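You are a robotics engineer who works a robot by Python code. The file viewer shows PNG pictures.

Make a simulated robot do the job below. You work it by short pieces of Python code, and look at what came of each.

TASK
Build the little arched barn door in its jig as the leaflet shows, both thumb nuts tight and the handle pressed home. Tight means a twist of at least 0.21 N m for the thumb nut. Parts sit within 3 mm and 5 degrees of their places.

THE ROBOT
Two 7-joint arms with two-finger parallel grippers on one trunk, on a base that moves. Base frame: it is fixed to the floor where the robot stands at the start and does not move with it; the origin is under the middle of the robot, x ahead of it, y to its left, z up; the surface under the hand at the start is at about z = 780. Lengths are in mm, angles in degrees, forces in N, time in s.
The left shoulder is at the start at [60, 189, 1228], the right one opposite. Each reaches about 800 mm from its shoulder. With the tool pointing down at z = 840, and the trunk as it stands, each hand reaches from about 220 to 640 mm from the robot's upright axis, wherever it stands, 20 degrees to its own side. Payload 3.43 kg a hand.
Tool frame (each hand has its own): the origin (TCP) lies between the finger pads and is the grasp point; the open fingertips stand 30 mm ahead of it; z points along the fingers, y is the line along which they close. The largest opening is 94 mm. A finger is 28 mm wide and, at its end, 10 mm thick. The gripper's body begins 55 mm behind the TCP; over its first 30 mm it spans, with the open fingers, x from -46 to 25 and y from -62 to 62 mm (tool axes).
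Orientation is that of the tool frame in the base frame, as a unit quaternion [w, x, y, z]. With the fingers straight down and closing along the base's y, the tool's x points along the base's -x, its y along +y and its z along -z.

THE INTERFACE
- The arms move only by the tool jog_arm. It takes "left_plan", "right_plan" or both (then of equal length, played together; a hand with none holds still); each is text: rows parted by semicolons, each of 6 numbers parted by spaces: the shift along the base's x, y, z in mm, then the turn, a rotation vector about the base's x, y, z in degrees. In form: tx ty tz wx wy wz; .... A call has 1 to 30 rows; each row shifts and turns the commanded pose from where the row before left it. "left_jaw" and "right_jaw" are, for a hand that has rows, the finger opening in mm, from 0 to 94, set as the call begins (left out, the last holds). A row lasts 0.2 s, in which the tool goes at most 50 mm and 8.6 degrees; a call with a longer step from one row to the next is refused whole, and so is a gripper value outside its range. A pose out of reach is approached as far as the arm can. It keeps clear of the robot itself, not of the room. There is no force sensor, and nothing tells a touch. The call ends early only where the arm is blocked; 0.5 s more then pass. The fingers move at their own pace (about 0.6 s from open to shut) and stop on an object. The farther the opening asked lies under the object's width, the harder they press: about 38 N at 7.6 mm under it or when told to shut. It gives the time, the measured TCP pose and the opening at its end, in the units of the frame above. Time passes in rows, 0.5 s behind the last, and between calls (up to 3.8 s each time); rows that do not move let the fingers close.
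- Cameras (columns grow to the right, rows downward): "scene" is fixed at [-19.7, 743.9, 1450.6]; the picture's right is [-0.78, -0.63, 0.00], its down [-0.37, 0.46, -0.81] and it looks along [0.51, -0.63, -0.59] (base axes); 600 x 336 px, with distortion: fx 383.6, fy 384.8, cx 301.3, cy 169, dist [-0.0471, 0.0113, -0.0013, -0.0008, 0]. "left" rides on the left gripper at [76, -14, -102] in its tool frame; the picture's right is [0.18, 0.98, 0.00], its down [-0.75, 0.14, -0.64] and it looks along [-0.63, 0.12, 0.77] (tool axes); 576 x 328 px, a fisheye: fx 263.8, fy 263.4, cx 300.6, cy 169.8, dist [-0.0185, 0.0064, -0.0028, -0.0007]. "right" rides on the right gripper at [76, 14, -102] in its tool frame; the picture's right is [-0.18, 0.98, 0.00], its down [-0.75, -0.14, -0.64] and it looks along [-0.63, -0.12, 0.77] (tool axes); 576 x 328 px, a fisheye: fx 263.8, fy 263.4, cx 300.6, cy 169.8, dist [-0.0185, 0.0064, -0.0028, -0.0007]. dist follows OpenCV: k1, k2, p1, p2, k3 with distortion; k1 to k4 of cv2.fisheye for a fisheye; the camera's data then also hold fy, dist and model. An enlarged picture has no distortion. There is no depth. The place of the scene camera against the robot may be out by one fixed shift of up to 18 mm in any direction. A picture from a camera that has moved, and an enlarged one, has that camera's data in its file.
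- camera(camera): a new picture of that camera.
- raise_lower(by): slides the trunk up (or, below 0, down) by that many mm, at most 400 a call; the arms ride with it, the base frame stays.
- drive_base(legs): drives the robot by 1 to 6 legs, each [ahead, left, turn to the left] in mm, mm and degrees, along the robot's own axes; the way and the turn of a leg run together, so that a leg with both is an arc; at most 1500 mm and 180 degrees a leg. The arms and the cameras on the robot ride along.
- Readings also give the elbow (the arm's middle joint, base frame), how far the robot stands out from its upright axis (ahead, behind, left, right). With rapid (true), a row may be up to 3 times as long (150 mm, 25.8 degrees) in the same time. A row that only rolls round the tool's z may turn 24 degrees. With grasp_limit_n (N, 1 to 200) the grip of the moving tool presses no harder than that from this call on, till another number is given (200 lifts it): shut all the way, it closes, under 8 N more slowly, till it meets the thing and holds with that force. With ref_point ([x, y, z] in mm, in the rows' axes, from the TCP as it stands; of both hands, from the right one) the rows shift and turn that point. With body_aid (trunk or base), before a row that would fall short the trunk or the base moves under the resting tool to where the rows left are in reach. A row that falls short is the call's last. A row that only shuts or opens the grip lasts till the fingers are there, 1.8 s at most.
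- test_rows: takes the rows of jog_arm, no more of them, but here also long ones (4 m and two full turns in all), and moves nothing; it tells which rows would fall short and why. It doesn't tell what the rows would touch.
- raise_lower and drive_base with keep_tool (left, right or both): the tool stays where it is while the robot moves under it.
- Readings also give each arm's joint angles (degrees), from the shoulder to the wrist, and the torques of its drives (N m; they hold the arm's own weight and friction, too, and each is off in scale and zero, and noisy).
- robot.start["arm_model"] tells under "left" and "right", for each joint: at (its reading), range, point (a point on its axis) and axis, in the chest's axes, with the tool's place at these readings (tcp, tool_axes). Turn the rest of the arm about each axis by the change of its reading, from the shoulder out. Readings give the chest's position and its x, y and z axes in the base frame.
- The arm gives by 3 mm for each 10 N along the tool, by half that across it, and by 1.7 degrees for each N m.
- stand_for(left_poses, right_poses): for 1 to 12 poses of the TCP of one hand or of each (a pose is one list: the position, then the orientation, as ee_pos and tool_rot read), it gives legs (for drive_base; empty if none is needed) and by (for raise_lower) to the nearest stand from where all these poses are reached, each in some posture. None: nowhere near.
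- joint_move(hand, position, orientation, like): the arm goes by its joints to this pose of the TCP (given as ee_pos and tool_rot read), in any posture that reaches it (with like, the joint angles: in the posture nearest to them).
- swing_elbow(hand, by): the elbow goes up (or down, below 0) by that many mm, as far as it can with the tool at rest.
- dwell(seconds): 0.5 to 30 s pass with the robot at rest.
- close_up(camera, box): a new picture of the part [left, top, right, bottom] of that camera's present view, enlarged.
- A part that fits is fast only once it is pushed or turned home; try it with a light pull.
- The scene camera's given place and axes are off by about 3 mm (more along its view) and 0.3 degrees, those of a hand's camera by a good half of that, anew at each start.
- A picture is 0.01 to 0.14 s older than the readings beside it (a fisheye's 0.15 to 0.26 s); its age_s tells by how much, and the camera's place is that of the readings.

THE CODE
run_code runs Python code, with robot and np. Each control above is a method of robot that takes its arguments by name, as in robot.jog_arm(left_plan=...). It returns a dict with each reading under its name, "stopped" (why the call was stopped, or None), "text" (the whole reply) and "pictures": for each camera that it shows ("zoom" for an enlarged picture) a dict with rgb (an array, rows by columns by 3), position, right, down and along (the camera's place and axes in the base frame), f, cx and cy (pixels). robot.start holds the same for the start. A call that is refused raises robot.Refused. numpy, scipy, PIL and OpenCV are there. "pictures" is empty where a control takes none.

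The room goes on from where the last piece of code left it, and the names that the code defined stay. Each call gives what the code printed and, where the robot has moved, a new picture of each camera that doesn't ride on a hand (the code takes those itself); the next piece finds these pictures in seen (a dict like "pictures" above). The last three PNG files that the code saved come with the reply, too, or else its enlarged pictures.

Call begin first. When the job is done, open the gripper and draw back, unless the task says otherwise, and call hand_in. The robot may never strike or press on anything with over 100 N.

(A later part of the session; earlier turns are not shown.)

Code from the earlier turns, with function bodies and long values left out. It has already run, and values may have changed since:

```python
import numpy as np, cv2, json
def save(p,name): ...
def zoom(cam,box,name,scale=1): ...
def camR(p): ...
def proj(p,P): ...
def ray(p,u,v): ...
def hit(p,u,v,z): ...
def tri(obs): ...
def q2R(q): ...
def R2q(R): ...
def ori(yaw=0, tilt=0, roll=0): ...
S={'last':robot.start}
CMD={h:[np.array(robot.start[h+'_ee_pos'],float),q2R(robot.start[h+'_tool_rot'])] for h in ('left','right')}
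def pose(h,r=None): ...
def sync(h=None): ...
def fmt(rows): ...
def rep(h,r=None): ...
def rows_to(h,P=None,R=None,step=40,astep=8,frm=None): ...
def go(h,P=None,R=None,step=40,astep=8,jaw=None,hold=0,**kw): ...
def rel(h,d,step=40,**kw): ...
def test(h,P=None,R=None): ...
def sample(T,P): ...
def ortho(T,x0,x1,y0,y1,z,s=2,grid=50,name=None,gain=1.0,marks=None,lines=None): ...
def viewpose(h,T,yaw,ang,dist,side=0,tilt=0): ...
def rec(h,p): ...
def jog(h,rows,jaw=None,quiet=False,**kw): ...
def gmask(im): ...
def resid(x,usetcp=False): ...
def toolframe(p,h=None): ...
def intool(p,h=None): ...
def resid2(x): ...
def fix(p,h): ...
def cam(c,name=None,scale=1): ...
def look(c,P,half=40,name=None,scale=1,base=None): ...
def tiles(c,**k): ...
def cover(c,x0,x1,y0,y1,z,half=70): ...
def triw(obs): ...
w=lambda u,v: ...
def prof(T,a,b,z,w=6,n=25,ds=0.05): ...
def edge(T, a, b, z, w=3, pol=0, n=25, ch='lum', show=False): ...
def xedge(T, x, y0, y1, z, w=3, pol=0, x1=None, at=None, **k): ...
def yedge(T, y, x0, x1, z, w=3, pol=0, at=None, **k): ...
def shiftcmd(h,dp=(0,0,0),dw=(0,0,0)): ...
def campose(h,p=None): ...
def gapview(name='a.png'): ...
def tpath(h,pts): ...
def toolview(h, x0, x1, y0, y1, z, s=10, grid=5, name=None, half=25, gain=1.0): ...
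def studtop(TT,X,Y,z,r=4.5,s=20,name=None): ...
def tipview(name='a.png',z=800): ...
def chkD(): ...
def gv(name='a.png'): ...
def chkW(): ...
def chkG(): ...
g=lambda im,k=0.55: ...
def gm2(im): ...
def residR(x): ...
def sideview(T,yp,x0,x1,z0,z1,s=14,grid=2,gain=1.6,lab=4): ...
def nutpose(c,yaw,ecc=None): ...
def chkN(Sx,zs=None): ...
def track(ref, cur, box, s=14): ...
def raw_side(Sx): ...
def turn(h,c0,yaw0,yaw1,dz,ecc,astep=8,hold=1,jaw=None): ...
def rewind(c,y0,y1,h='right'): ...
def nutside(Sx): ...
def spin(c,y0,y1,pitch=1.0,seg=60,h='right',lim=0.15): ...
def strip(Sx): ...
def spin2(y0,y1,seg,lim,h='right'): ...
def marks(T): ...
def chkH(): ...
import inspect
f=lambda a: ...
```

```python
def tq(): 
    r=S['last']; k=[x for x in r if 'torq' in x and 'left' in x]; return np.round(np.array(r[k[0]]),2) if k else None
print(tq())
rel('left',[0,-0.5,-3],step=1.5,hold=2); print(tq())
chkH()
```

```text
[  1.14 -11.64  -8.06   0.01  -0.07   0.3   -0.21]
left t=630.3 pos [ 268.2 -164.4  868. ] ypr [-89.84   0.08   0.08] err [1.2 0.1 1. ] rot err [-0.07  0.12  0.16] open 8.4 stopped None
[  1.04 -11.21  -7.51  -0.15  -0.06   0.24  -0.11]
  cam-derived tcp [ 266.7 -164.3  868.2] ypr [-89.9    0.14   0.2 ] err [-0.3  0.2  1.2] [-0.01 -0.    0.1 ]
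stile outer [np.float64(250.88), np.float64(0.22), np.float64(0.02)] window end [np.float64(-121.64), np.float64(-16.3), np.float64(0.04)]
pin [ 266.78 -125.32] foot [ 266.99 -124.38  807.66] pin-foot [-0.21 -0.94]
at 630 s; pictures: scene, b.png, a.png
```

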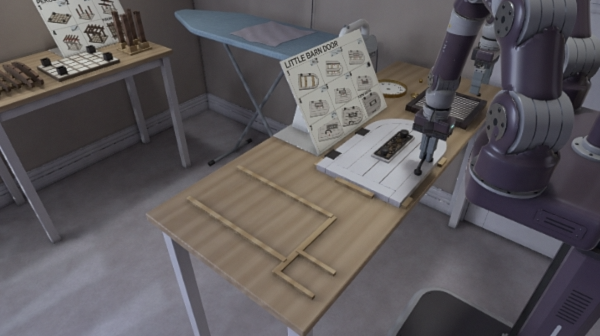

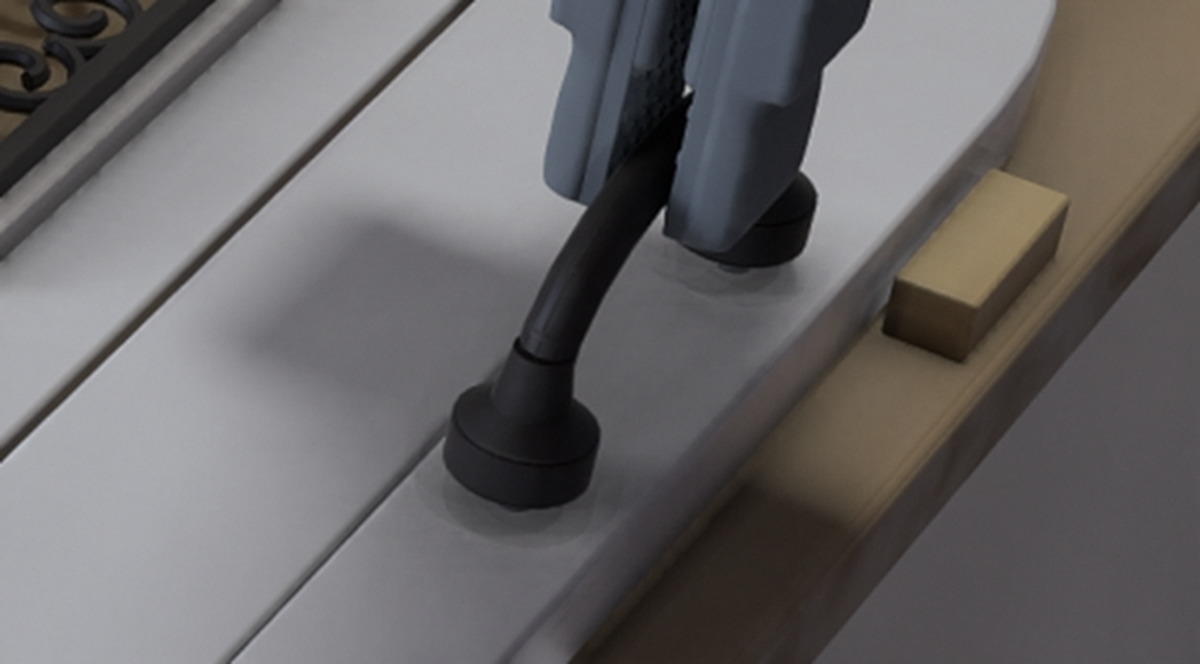

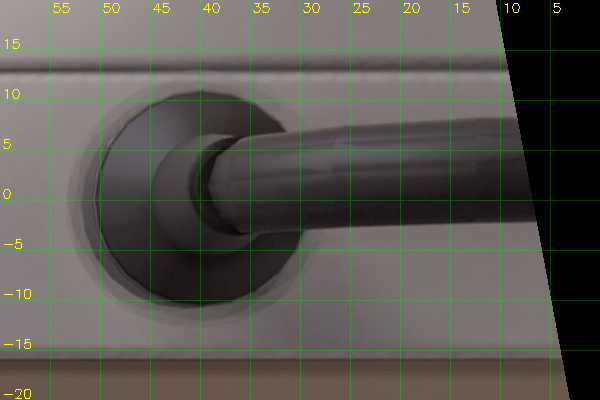

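```python
rel('left',[0,-0.7,-1],step=1.5,hold=1); print(tq())
rel('left',[0,0,-3],step=1.5,hold=2); print(tq())
chkH()
```

```text
left t=630.8 pos [ 268.4 -164.5  867.6] ypr [-89.84   0.08   0.08] err [1.4 0.7 1.6] rot err [-0.07  0.12  0.16] open 8.4 stopped None
[  0.91 -10.57  -7.24   0.03  -0.12  -0.05  -0.07]
left t=631.7 pos [ 267.9 -164.9  867.6] ypr [-89.84   0.16   0.32] err [0.9 0.3 4.6] rot err [ 0.01 -0.12  0.16] open 8.4 stopped None
[-0.18 -7.75 -5.38  0.7   0.11  0.08 -0.13]
  cam-derived tcp [ 266.4 -164.3  867.5] ypr [-89.89   0.06   0.46] err [-0.6  0.9  4.5] [-0.09 -0.26  0.11]
stile outer [np.float64(250.81), np.float64(0.17), np.float64(0.02)] window end [np.float64(-121.33), np.float64(-16.58), np.float64(0.05)]
pin [ 266.71 -125.01] foot [ 266.93 -124.41  806.98] pin-foot [-0.22 -0.6 ]
at 632 s; pictures: scene, b.png, a.png
```

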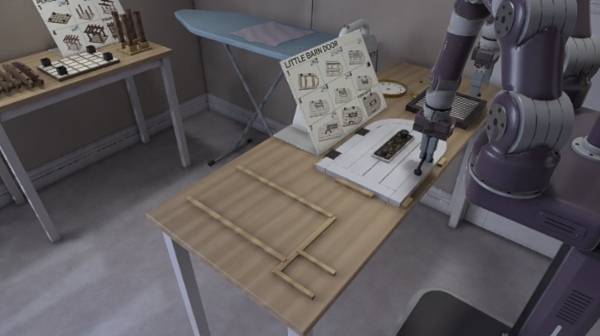

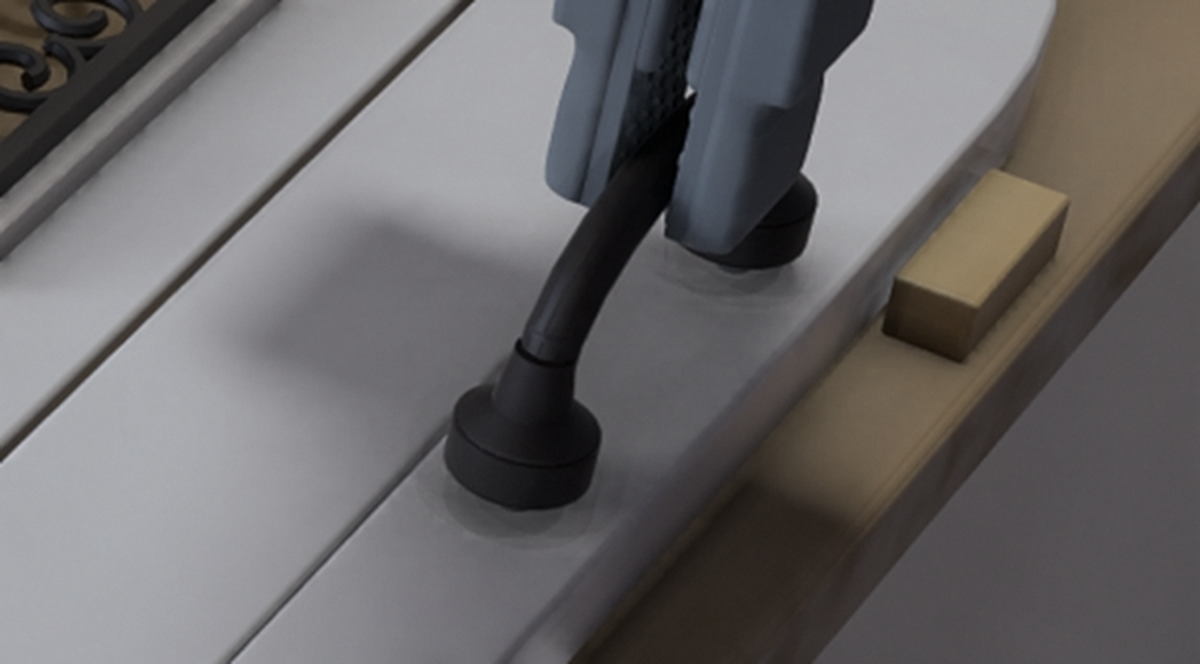

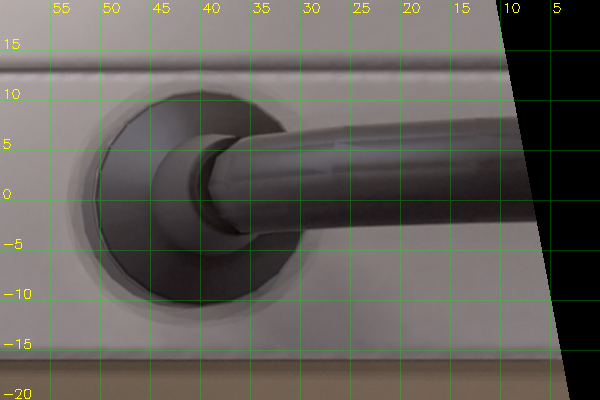

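```python
sbC=look('scene',[267,-140,805],28,'c.png',2,base=cam('scene'))
rel('left',[0,0,10],step=3,hold=3); print(tq())
sbU=look('scene',[267,-140,805],28,'b.png',2,base=cam('scene'))
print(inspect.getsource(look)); print(type(sbU), sbU.keys() if hasattr(sbU,'keys') else None)
campose('left')
```

```text
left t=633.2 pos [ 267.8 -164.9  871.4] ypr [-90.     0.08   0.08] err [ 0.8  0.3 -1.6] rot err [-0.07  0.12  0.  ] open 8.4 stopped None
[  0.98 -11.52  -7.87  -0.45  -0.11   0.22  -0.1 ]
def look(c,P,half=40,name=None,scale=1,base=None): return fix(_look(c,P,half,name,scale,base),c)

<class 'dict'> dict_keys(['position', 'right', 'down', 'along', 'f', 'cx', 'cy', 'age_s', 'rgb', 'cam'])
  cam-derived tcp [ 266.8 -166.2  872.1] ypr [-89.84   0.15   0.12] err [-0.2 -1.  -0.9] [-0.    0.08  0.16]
at 633 s; pictures: scene, c.png, b.png
```

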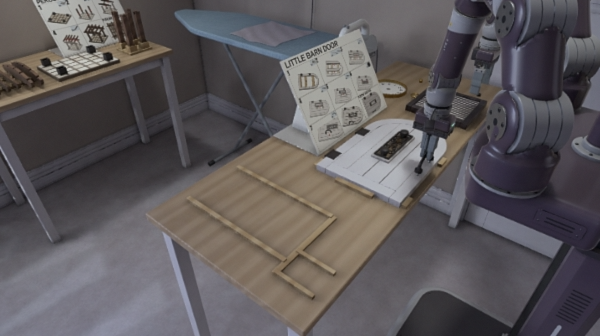

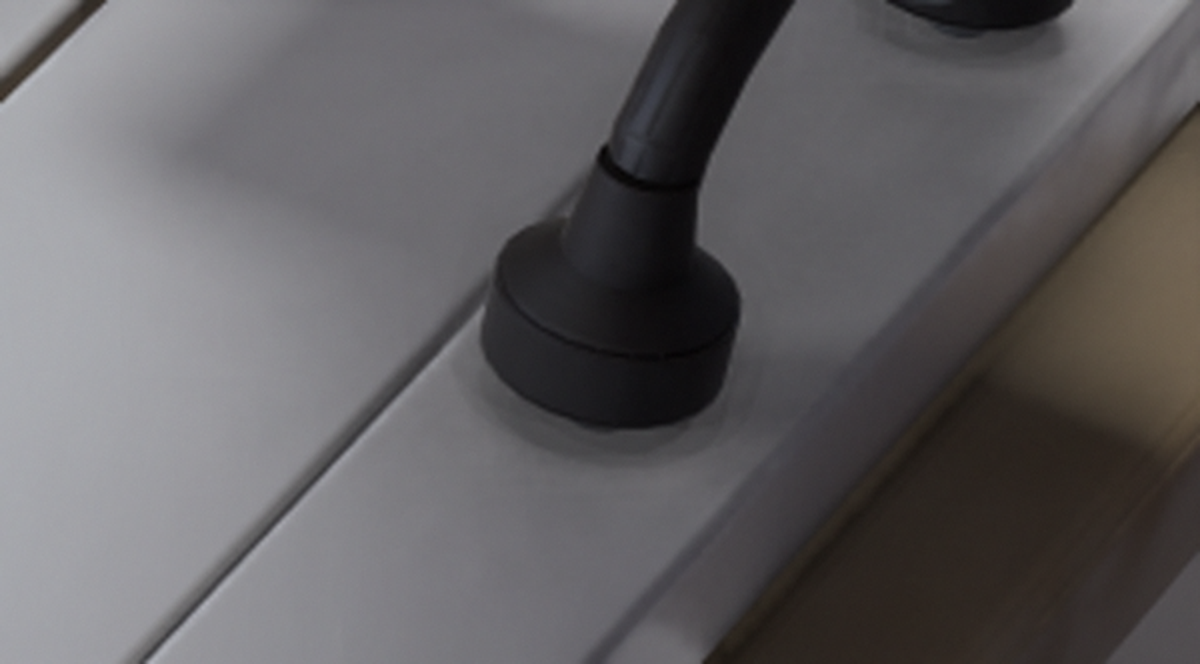

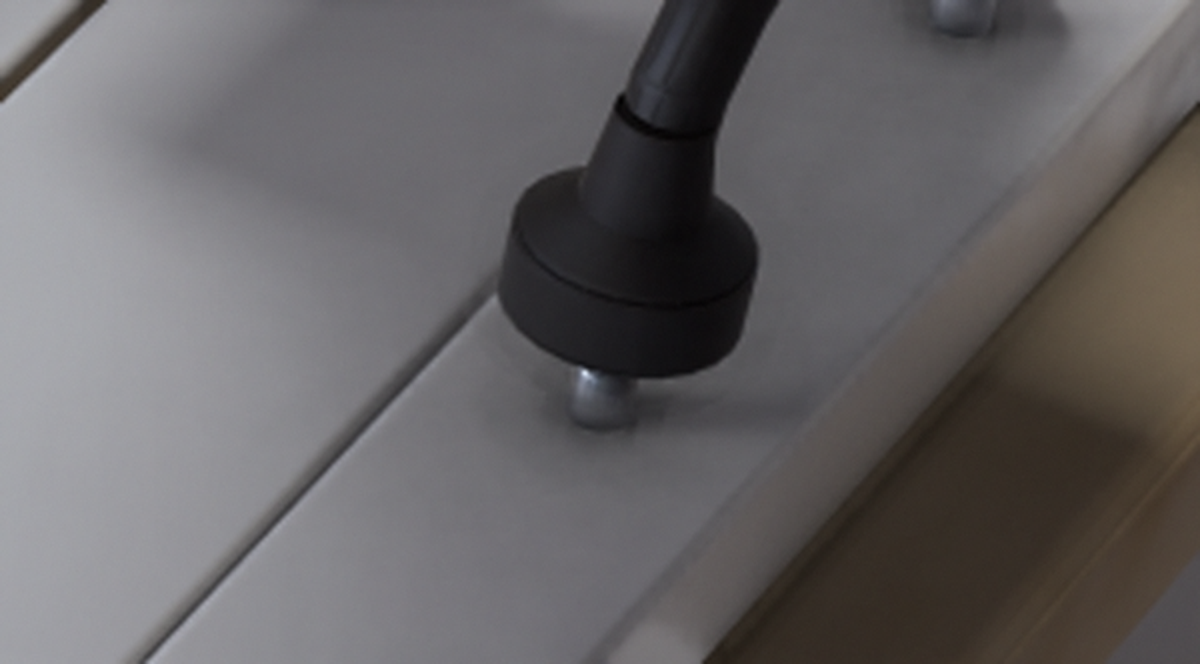

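```python
from scipy import ndimage as ndi, optimize as opt
from PIL import Image, ImageDraw
def pj(p,P):
    d=np.atleast_2d(P)-np.array(p['position']); z=d@np.array(p['along'])
    return np.stack([p['cx']+p['f']*(d@np.array(p['right']))/z, p['cy']+p['f']*(d@np.array(p['down']))/z],1)
def circ(c,r,a0=0,a1=360,n=60):
    a=np.radians(np.linspace(a0,a1,n)); return np.stack([c[0]+r*np.cos(a),c[1]+r*np.sin(a),np.full(n,c[2])],1)
def samp(g,uv): return ndi.map_coordinates(g,[uv[:,1],uv[:,0]],order=1)
def fitc(p,c0,r,z,a0,a1,dr=0.5,fitr=False,rng=3):
    g=ndi.gaussian_filter(p['rgb'].astype(float).mean(2),1.0)
    def sc(v):
        rr=v[2] if fitr else r
        c=[v[0],v[1],z]
        return -np.mean(np.log(samp(g,pj(p,circ(c,rr+dr,a0,a1)))+8)-np.log(samp(g,pj(p,circ(c,rr-dr,a0,a1)))+8))
    best=min(((sc([c0[0]+dx,c0[1]+dy,r]),dx,dy) for dx in np.arange(-rng,rng+.1,.5) for dy in np.arange(-rng,rng+.1,.5)))
    x0=np.array([c0[0]+best[1],c0[1]+best[2],r])
    res=opt.minimize(sc,x0,method='Nelder-Mead',options=dict(initial_simplex=x0+np.vstack([np.zeros(3),np.eye(3)*.3])))
    return res.x,res.fun
def bp(p,u,v,z):
    d=np.array(p['along'])+(u-p['cx'])/p['f']*np.array(p['right'])+(v-p['cy'])/p['f']*np.array(p['down']); o=np.array(p['position']); return o+d*(z-o[2])/d[2]
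print(sbU['rgb'].shape)
print('pin base', bp(sbU,601/2,413/2,799.7))
print('foot U', bp(sbU,622/2,305/2,811.2), 'foot C', bp(sbC,605/2,356/2,806.8))
cU=bp(sbU,622/2,305/2,811.2); cC=bp(sbC,605/2,356/2,806.8)
rU=fitc(sbU,cU,10.75,811.2,20,195,fitr=True); rC=fitc(sbC,cC,10.75,806.8,20,195,fitr=True); print(rU,rC)
def ov(p,items,name,box=(200,40,420,240),s=5):
    im=Image.fromarray(np.clip((p['rgb']/255.)**0.6*255,0,255).astype(np.uint8)).crop(box).resize(((box[2]-box[0])*s,(box[3]-box[1])*s),Image.BICUBIC); d=ImageDraw.Draw(im)
    for c,r,col in items:
        for u,v in pj(p,circ(c,r,n=40)):
            x,y=(u+.5-box[0])*s,(v+.5-box[1])*s; d.ellipse([x-1,y-1,x+1,y+1],fill=col)
    im.save(name)
pb=bp(sbU,601/2,413/2,799.7)
ov(sbU,[(pb,3,'red'),([*rU[0][:2],811.2],rU[0][2],'lime')],'a.png')
ov(sbC,[(pb,3,'red'),([*rC[0][:2],806.8],rC[0][2],'lime')],'b.png')
```

```text
(332, 600, 3)
pin base [ 263.09839278 -134.40156851  799.7       ]
foot U [ 263.75578322 -135.51591579  811.2       ] foot C [ 263.50995937 -133.19853098  806.8       ]
(array([ 263.78518125, -134.99175012,   10.70467231]), np.float64(-0.8541938718195934)) (array([ 263.68598424, -132.79504511,   10.7201204 ]), np.float64(-0.7103799895678016))
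at 633 s; pictures: a.png, b.png
```

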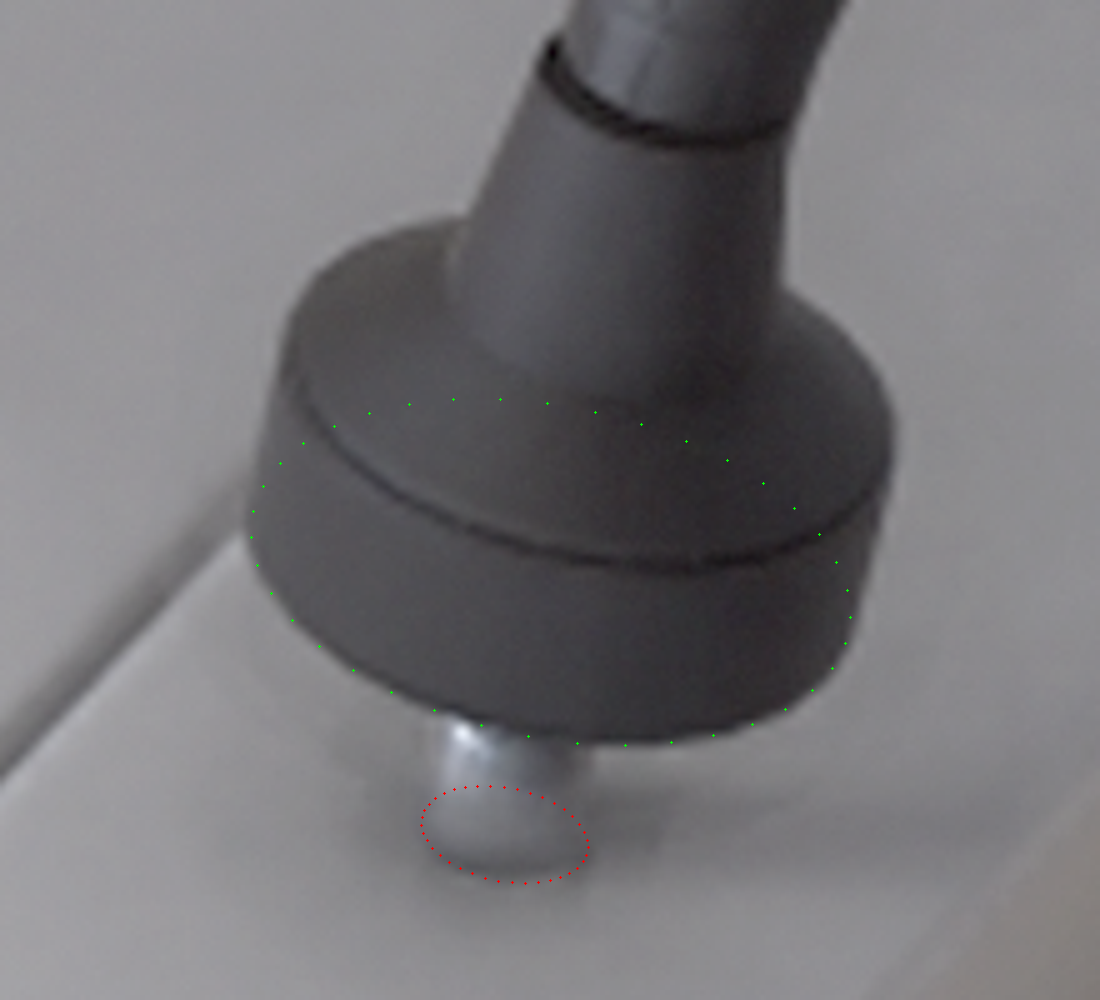

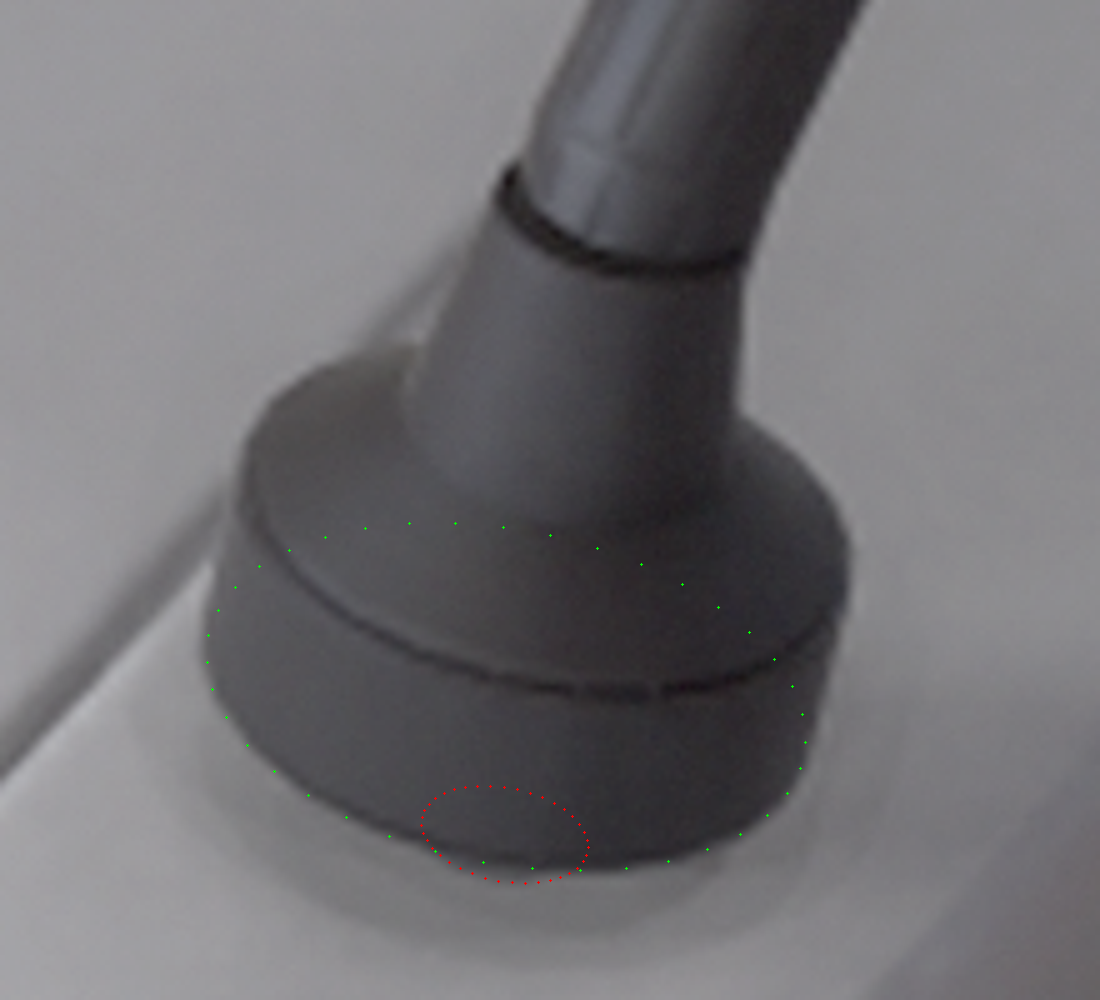

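```python
def chkS(show=False):
    p=cam('left'); foot=p['O']+p['Rt']@np.array([39.8,0.15,60.6]); z=foot[2]
    sb=look('scene',[267,-140,805],28,'c.png' if show else None,2,base=cam('scene'))
    r,_=fitc(sb,[263.3,-134],10.72,z,20,195,rng=4)
    d=r[:2]-pb[:2]
    print('foot(cam)',np.round(foot,2),'scene foot-pin',np.round(d,2),'lateral',round(d@[0.951,0.31],2)); return d
rel('left',[-0.7,-1.0,-4],step=2,hold=3); print(tq())
chkS(); chkH()
```

```text
left t=634.5 pos [ 266.1 -165.5  868.4] ypr [-90.     0.08   0.08] err [-0.2  0.7 -0.6] rot err [-0.07  0.12  0.  ] open 8.4 stopped None
[  1.12 -11.6   -7.62  -0.05  -0.12   0.23  -0.13]
foot(cam) [ 265.38 -125.25  807.99] scene foot-pin [-0.59  0.18] lateral -0.51
  cam-derived tcp [ 265.2 -165.3  868.4] ypr [-89.88   0.22   0.13] err [-1.1  0.9 -0.6] [0.07 0.07 0.12]
stile outer [np.float64(250.66), np.float64(0.21), np.float64(0.02)] window end [np.float64(-121.25), np.float64(-17.68), np.float64(0.05)]
pin [ 266.56 -124.93] foot [ 265.38 -125.25  807.99] pin-foot [1.18 0.32]
at 635 s; pictures: scene, b.png, a.png
```

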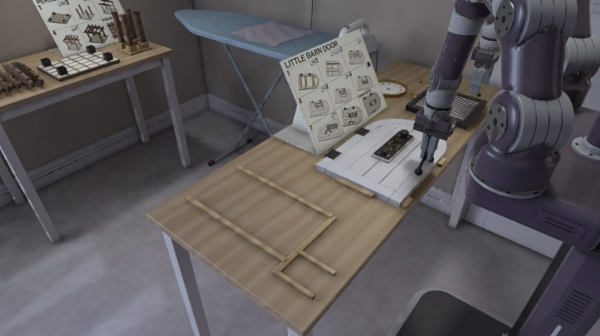

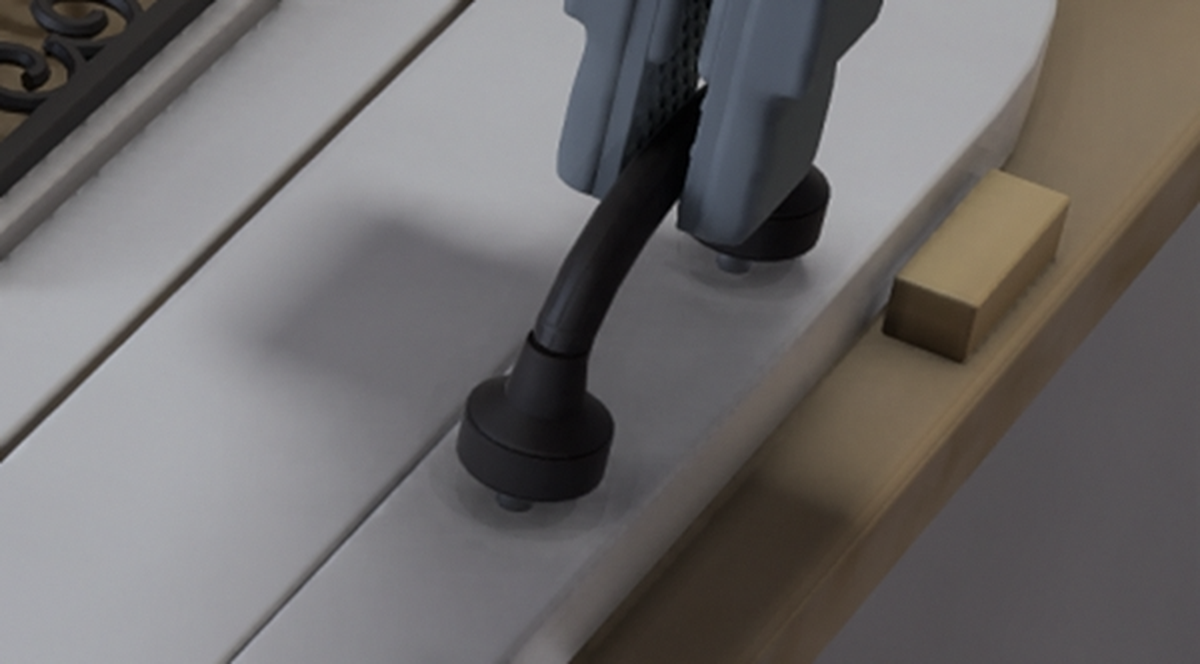

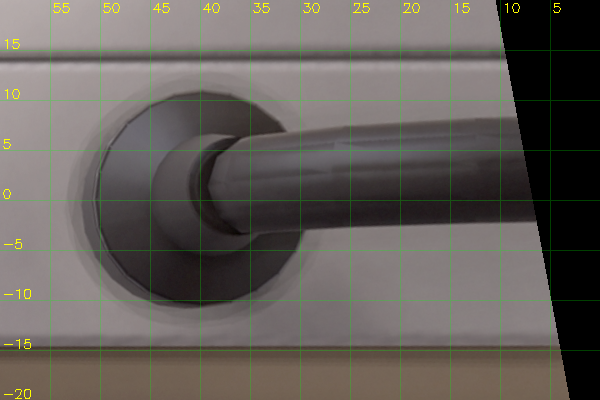

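```python
rel('left',[0.5,0,-2],step=1,hold=2); print(tq())
chkS()
rel('left',[0,0,-2],step=1,hold=2); print(tq())
chkS(); chkH()
```

```text
left t=635.6 pos [ 267.2 -164.5  867. ] ypr [-90.     0.08   0.08] err [ 0.4  1.7 -0. ] rot err [-0.07  0.12  0.  ] open 8.4 stopped None
[  0.93 -11.43  -7.88  -0.23  -0.08   0.17  -0.17]
foot(cam) [ 266.62 -124.39  806.8 ] scene foot-pin [0.67 1.21] lateral 1.01
left t=636.5 pos [ 267.2 -165.9  864.9] ypr [-90.    -0.24   0.08] err [ 0.4  0.3 -0.1] rot err [-0.39  0.12 -0.  ] open 8.4 stopped None
[  1.35 -10.97  -7.39   0.52  -0.09   0.58  -0.1 ]
foot(cam) [ 266.23 -125.37  804.63] scene foot-pin [0.06 1.4 ] lateral 0.49
  cam-derived tcp [ 265.8 -165.   865.3] ypr [-90.1   -0.12   0.23] err [-1.   1.2  0.3] [-0.27 -0.03 -0.1 ]
stile outer [np.float64(250.56), np.float64(0.03), np.float64(0.03)] window end [np.float64(-121.71), np.float64(-16.88), np.float64(0.04)]
pin [ 266.46 -125.39] foot [ 266.23 -125.37  804.63] pin-foot [ 0.23 -0.02]
at 637 s; pictures: scene, b.png, a.png
```

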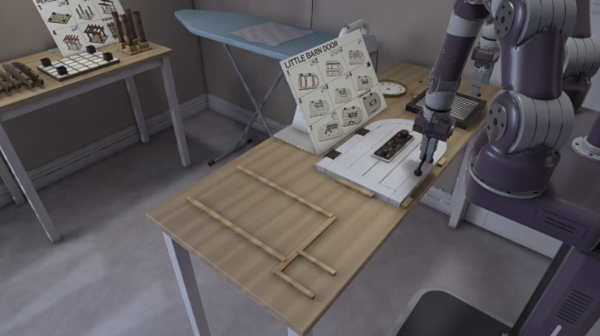

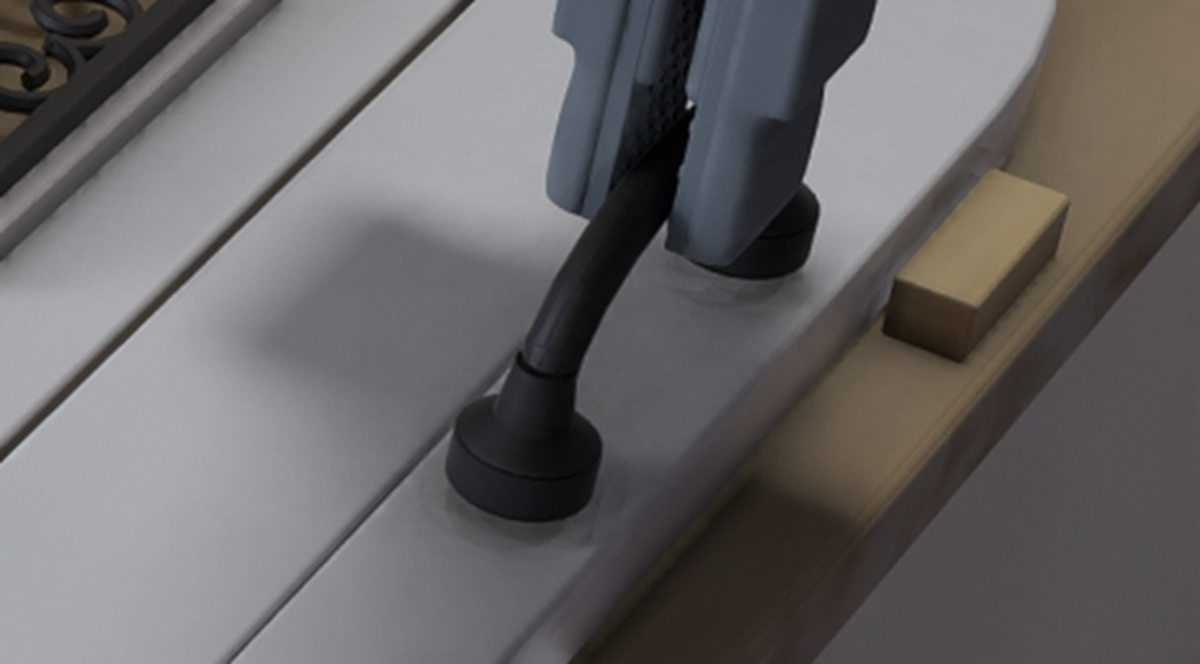

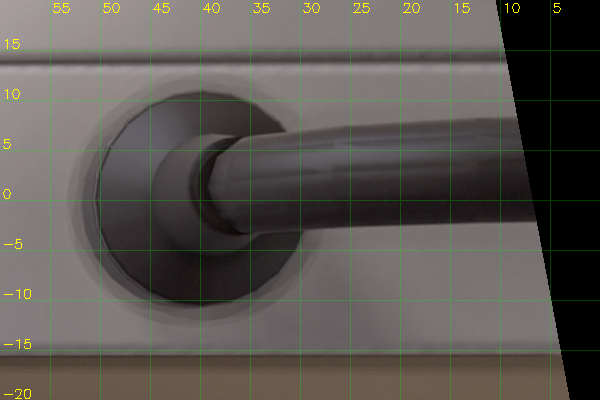

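```python
for i in range(4):
    rel('left',[0,-0.2 if i<2 else 0,-2],step=1,hold=1); print(tq())
chkS(); chkH()
```

```text
left t=637.4 pos [ 267.9 -165.6  862.6] ypr [-90.    -0.16   0.16] err [ 1.1  0.8 -0.4] rot err [-0.31  0.04 -0.  ] open 8.4 stopped None
[  0.92 -11.28  -6.88   0.8   -0.23   0.64  -0.03]
left t=638.4 pos [ 268.2 -167.2  861. ] ypr [-89.84   0.16   0.  ] err [ 1.4 -0.6 -0. ] rot err [0.01 0.2  0.16] open 8.4 stopped None
[  0.89 -11.93  -7.86  -0.71  -0.3   -0.1   -0.05]
left t=639.0 pos [ 268.1 -167.2  861. ] ypr [-89.84   0.16   0.16] err [ 1.3 -0.6  2. ] rot err [0.01 0.04 0.16] open 8.4 stopped None
[ -0.07 -10.05  -6.84  -0.37   0.11  -0.06  -0.05]
left t=639.7 pos [ 268.  -167.2  861. ] ypr [-89.84   0.24   0.24] err [ 1.2 -0.6  4. ] rot err [ 0.09 -0.04  0.16] open 8.4 stopped None
[-0.31 -8.73 -5.28  0.3   0.17 -0.34 -0.1 ]
foot(cam) [ 267.64 -125.25  799.64] scene foot-pin [0.33 0.2 ] lateral 0.38
  cam-derived tcp [ 267.3 -165.2  860.1] ypr [-89.88   0.18   0.22] err [0.5 1.4 3.1] [ 0.03 -0.02  0.12]
stile outer [np.float64(251.48), np.float64(0.19), np.float64(0.02)] window end [np.float64(-120.82), np.float64(-16.72), np.float64(0.04)]
pin [ 267.38 -124.5 ] foot [ 267.64 -125.25  799.64] pin-foot [-0.26  0.75]
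at 640 s; pictures: scene, b.png, a.png
```

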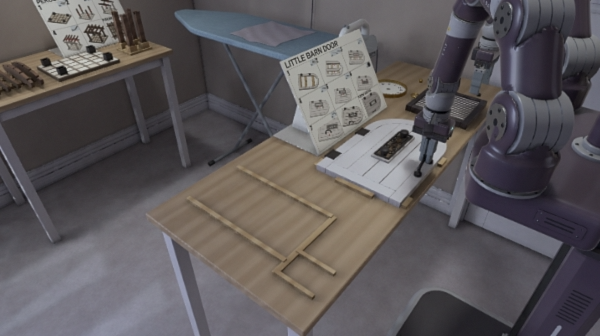

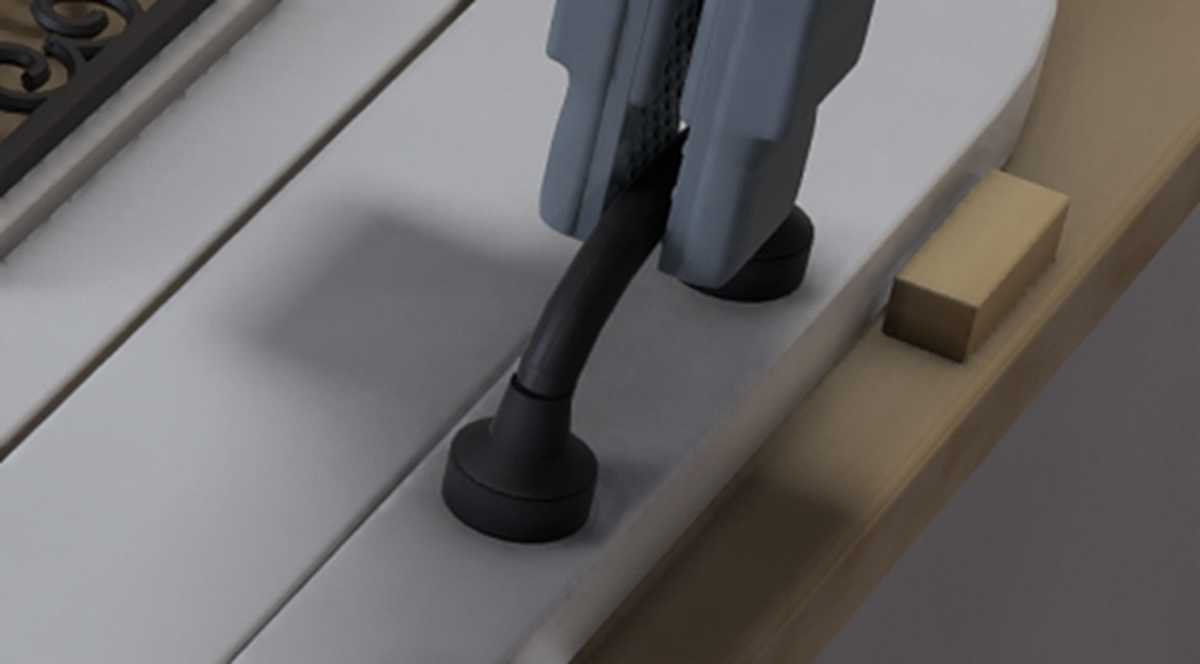

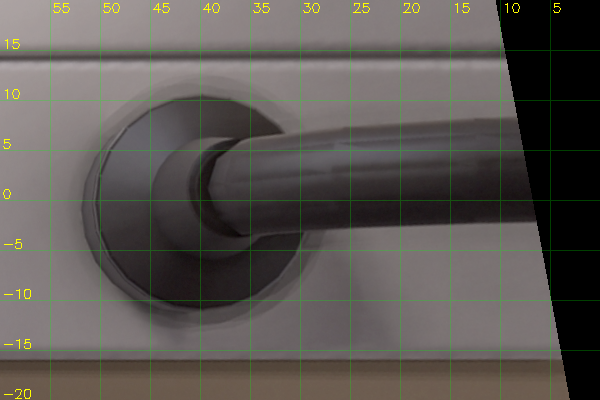

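```python
for i in range(4):
    rel('left',[0,0,-2],step=1,hold=1); print(tq())
jog('left',[[0]*6]*3)
chkS(True); chkH()
```

```text
left t=640.4 pos [ 268.  -167.3  861. ] ypr [-89.84   0.24   0.24] err [ 1.2 -0.7  6. ] rot err [ 0.09 -0.04  0.16] open 8.4 stopped None
[-0.68 -7.86 -5.49  0.46  0.22 -0.45 -0.09]
left t=641.1 pos [ 268.  -167.3  860.9] ypr [-90.     0.08   0.24] err [ 1.2 -0.7  7.9] rot err [-0.07 -0.04 -0.  ] open 8.4 stopped None
[-0.95 -5.11 -3.43  0.59  0.21 -0.67 -0.14]
left t=641.8 pos [ 267.5 -166.   859.4] ypr [-90.     0.08   0.24] err [0.7 0.6 8.4] rot err [-0.07 -0.04 -0.  ] open 8.5 stopped None
[ 0.05 -5.26 -3.44  0.58  0.11 -0.75 -0.15]
left t=642.5 pos [ 267.3 -166.   858. ] ypr [-89.84  -0.08   0.41] err [0.5 0.6 9. ] rot err [-0.23 -0.21  0.16] open 8.5 stopped None
[ 0.3  -4.45 -2.35  1.07  0.13 -0.29 -0.14]
left t=643.2 pos [ 267.3 -166.   858. ] ypr [-89.84  -0.08   0.41] err [0.5 0.6 9. ] rot err [-0.23 -0.21  0.16] open 8.4 stopped None
foot(cam) [ 266.3  -125.73  797.69] scene foot-pin [ 1.18 -2.39] lateral 0.38
  cam-derived tcp [ 265.8 -165.5  858.3] ypr [-89.93   0.02   0.39] err [-1.   1.1  9.3] [-0.13 -0.19  0.07]
stile outer [np.float64(249.98), np.float64(0.13), np.float64(0.02)] window end [np.float64(-121.3), np.float64(-18.14), np.float64(0.08)]
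pin [ 265.88 -124.98] foot [ 266.3  -125.73  797.69] pin-foot [-0.42  0.75]
at 643 s; pictures: scene, c.png, b.png, a.png
```

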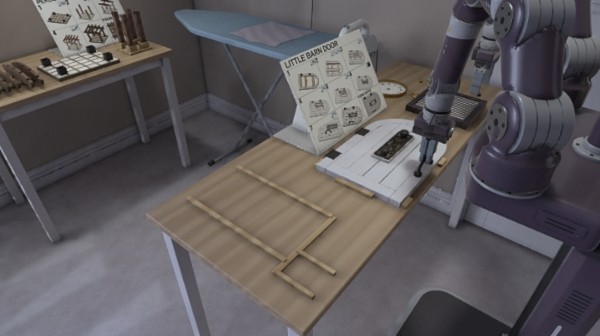

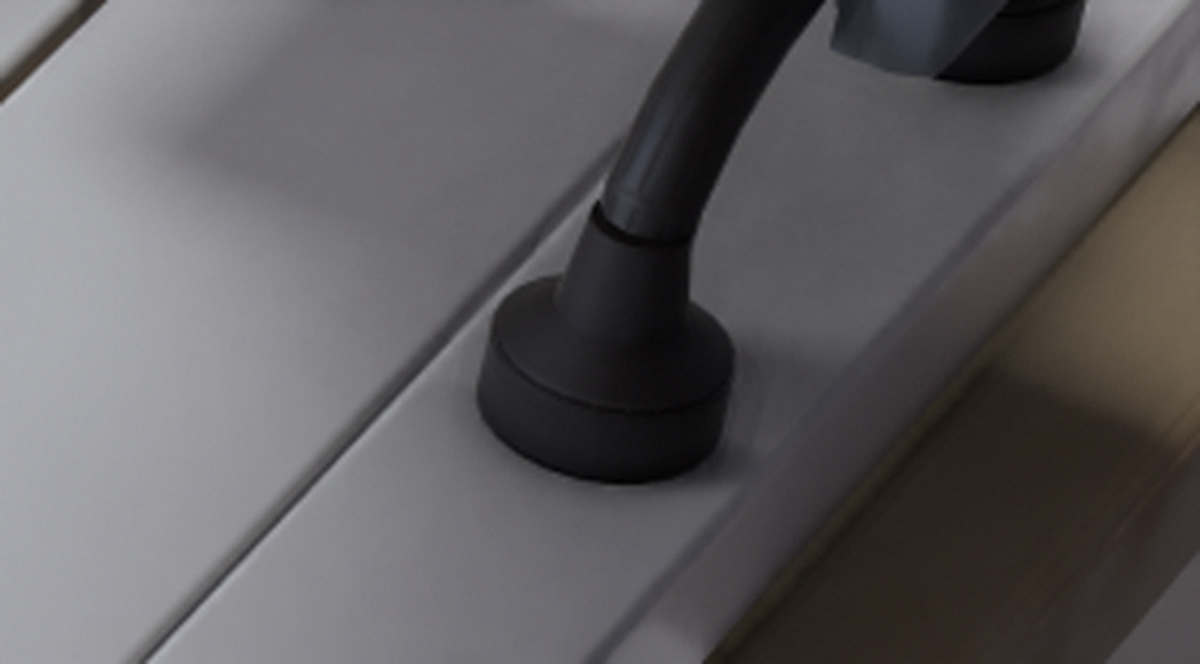

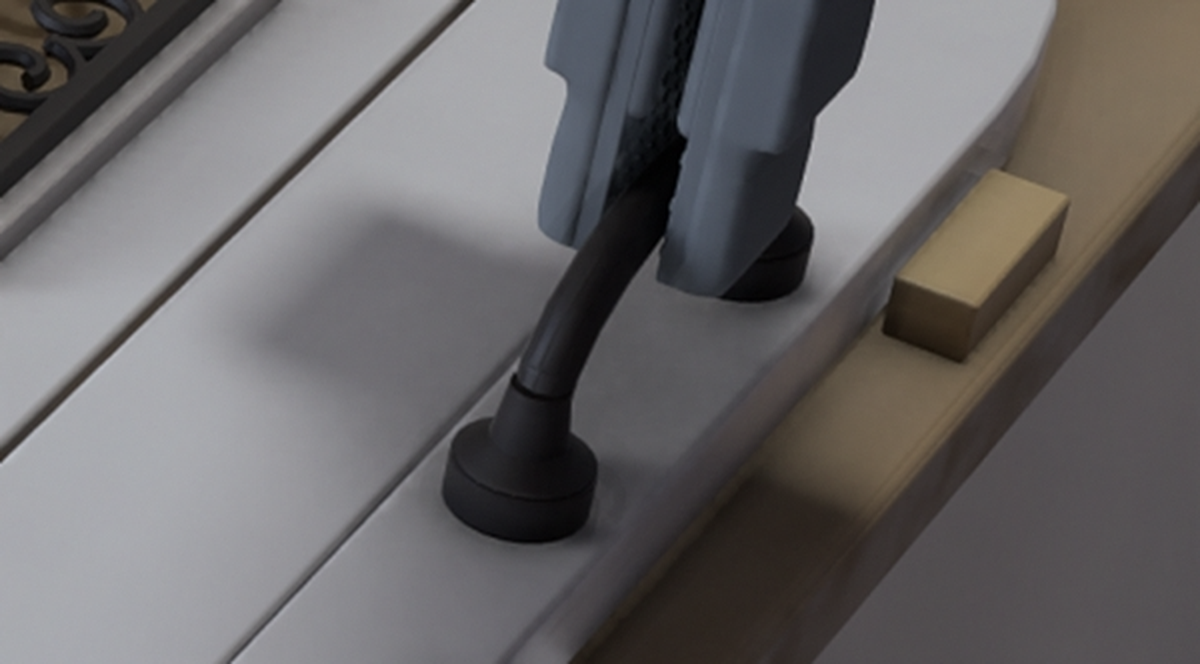

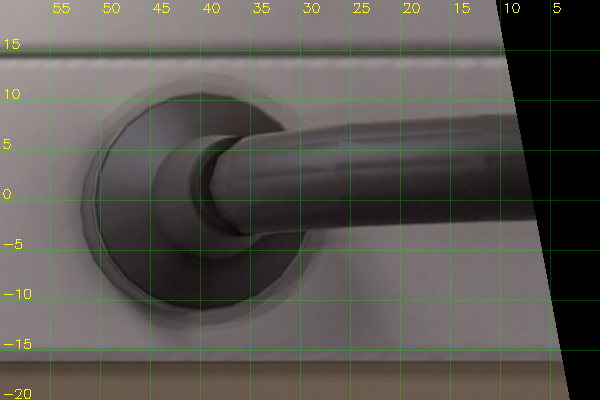

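```python
go('left',np.array([266.8,-166.6,858.0]),step=2,hold=2); print(tq())
s0=look('scene',[267,-165,812],50,'a.png',2,base=cam('scene'))
rel('left',[0,0,3.5],step=1,hold=3); print(tq())
s1=look('scene',[267,-165,812],50,'b.png',2,base=cam('scene'))
campose('left')
d=np.abs(s0['rgb'].astype(int)-s1['rgb'].astype(int)).sum(2)
Image.fromarray(np.clip(d*4,0,255).astype(np.uint8)).resize((1200,664)).save('c.png')
```

```text
left t=644.7 pos [ 267.4 -166.   858. ] ypr [-89.84  -0.     0.16] err [ 0.6  0.6 -0. ] rot err [-0.15  0.04  0.16] open 8.4 stopped None
[  1.69 -11.14  -7.47  -0.37  -0.41   0.11  -0.09]
left t=646.2 pos [ 267.  -167.8  859.6] ypr [-89.84   0.     0.  ] err [ 0.2 -1.2 -1.9] rot err [-0.15  0.2   0.16] open 8.4 stopped None
[  1.24 -13.79  -9.38  -0.7   -0.15   0.31  -0.19]
  cam-derived tcp [ 267.  -166.4  859.1] ypr [-89.94  -0.05   0.09] err [ 0.2  0.2 -2.4] [-0.2   0.11  0.06]
at 646 s; pictures: scene, a.png, b.png, c.png
```

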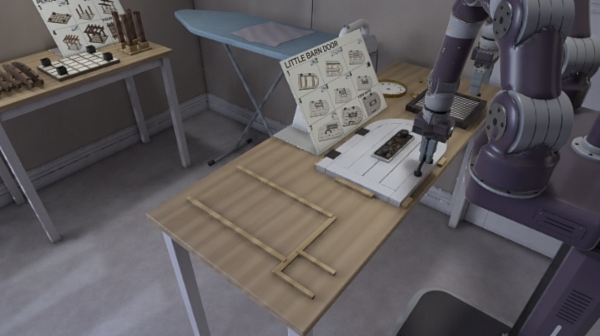

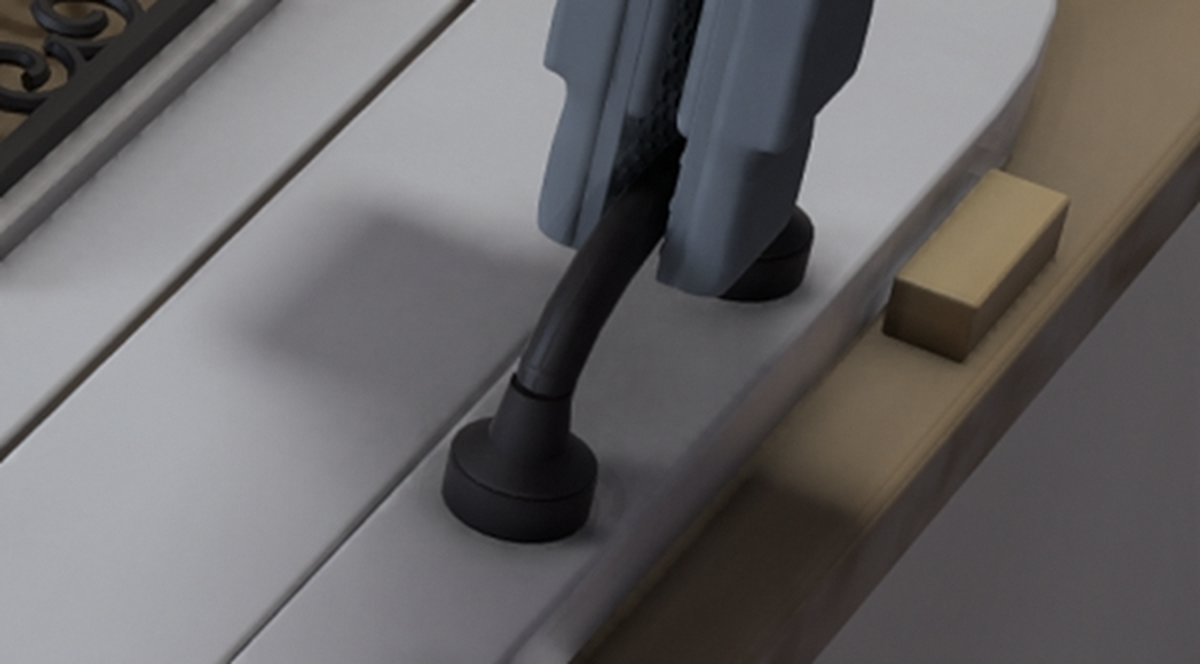

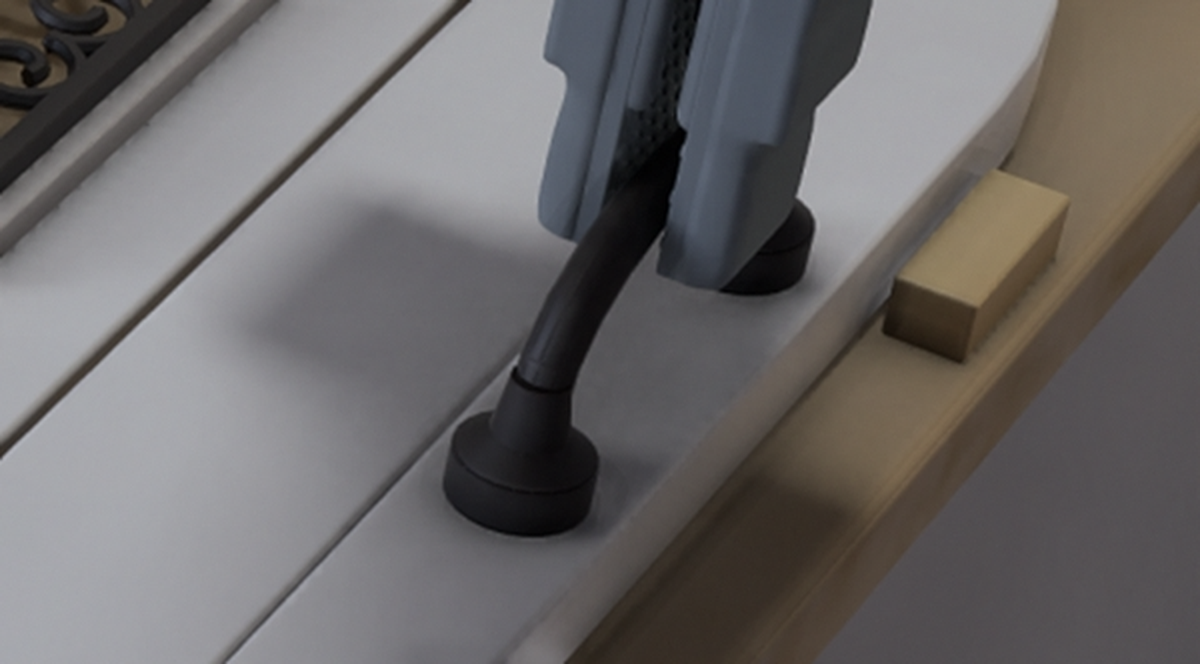

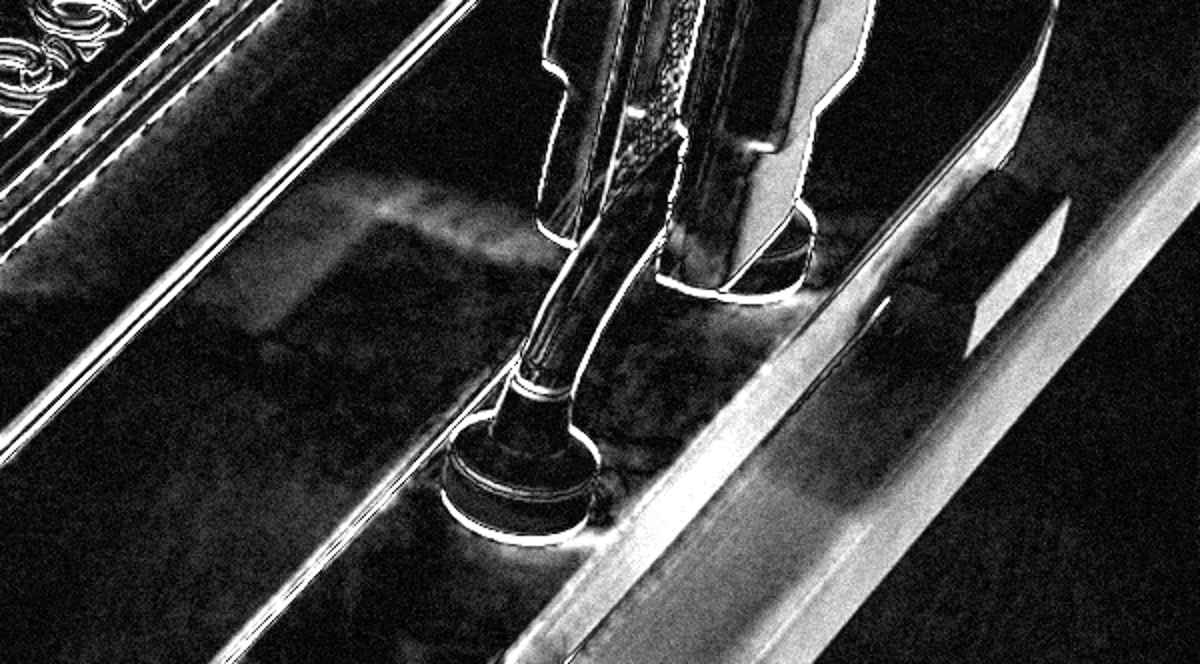

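```python
go('left',np.array([266.8,-166.4,853.0]),step=1.5,hold=2); print(tq())
go('left',np.array([266.8,-166.4,857.5]),step=2,hold=1)
jog('left',[[0]*6]*4,jaw=36)
rel('left',[0,0,40],step=15)
rel('left',[0,0,70],step=30,hold=2)
s2=look('scene',[267,-165,812],50,'a.png',2,base=cam('scene'))
look('scene',[380,-190,800],200,'b.png',2,base=cam('scene'))
cam('left','c.png',2);
```

```text
left t=647.9 pos [ 267.8 -166.6  858.1] ypr [-89.68  -0.     0.32] err [ 1.  -0.2  5.1] rot err [-0.15 -0.12  0.32] open 8.4 stopped None
[-1.1  -8.94 -5.71 -0.48  0.11 -0.67 -0.17]
left t=648.8 pos [ 267.8 -166.6  858.1] ypr [-89.84   0.08   0.24] err [ 1.  -0.2  0.6] rot err [-0.07 -0.04  0.16] open 8.4 stopped None
left t=650.0 pos [ 266.1 -167.1  857.7] ypr [-89.84   0.16   0.16] err [-0.7 -0.7  0.2] rot err [0.01 0.04 0.16] open 36.5 stopped None
left t=651.0 pos [ 264.9 -165.7  896.3] ypr [-89.84  -0.     0.16] err [-1.9  0.7 -1.2] rot err [-0.15  0.04  0.16] open 36.5 stopped None
left t=652.1 pos [ 264.8 -166.   969. ] ypr [-89.84   0.08   0.24] err [-2.   0.4  1.5] rot err [-0.07 -0.04  0.16] open 36.5 stopped None
at 652 s; pictures: scene, a.png, b.png, c.png
```

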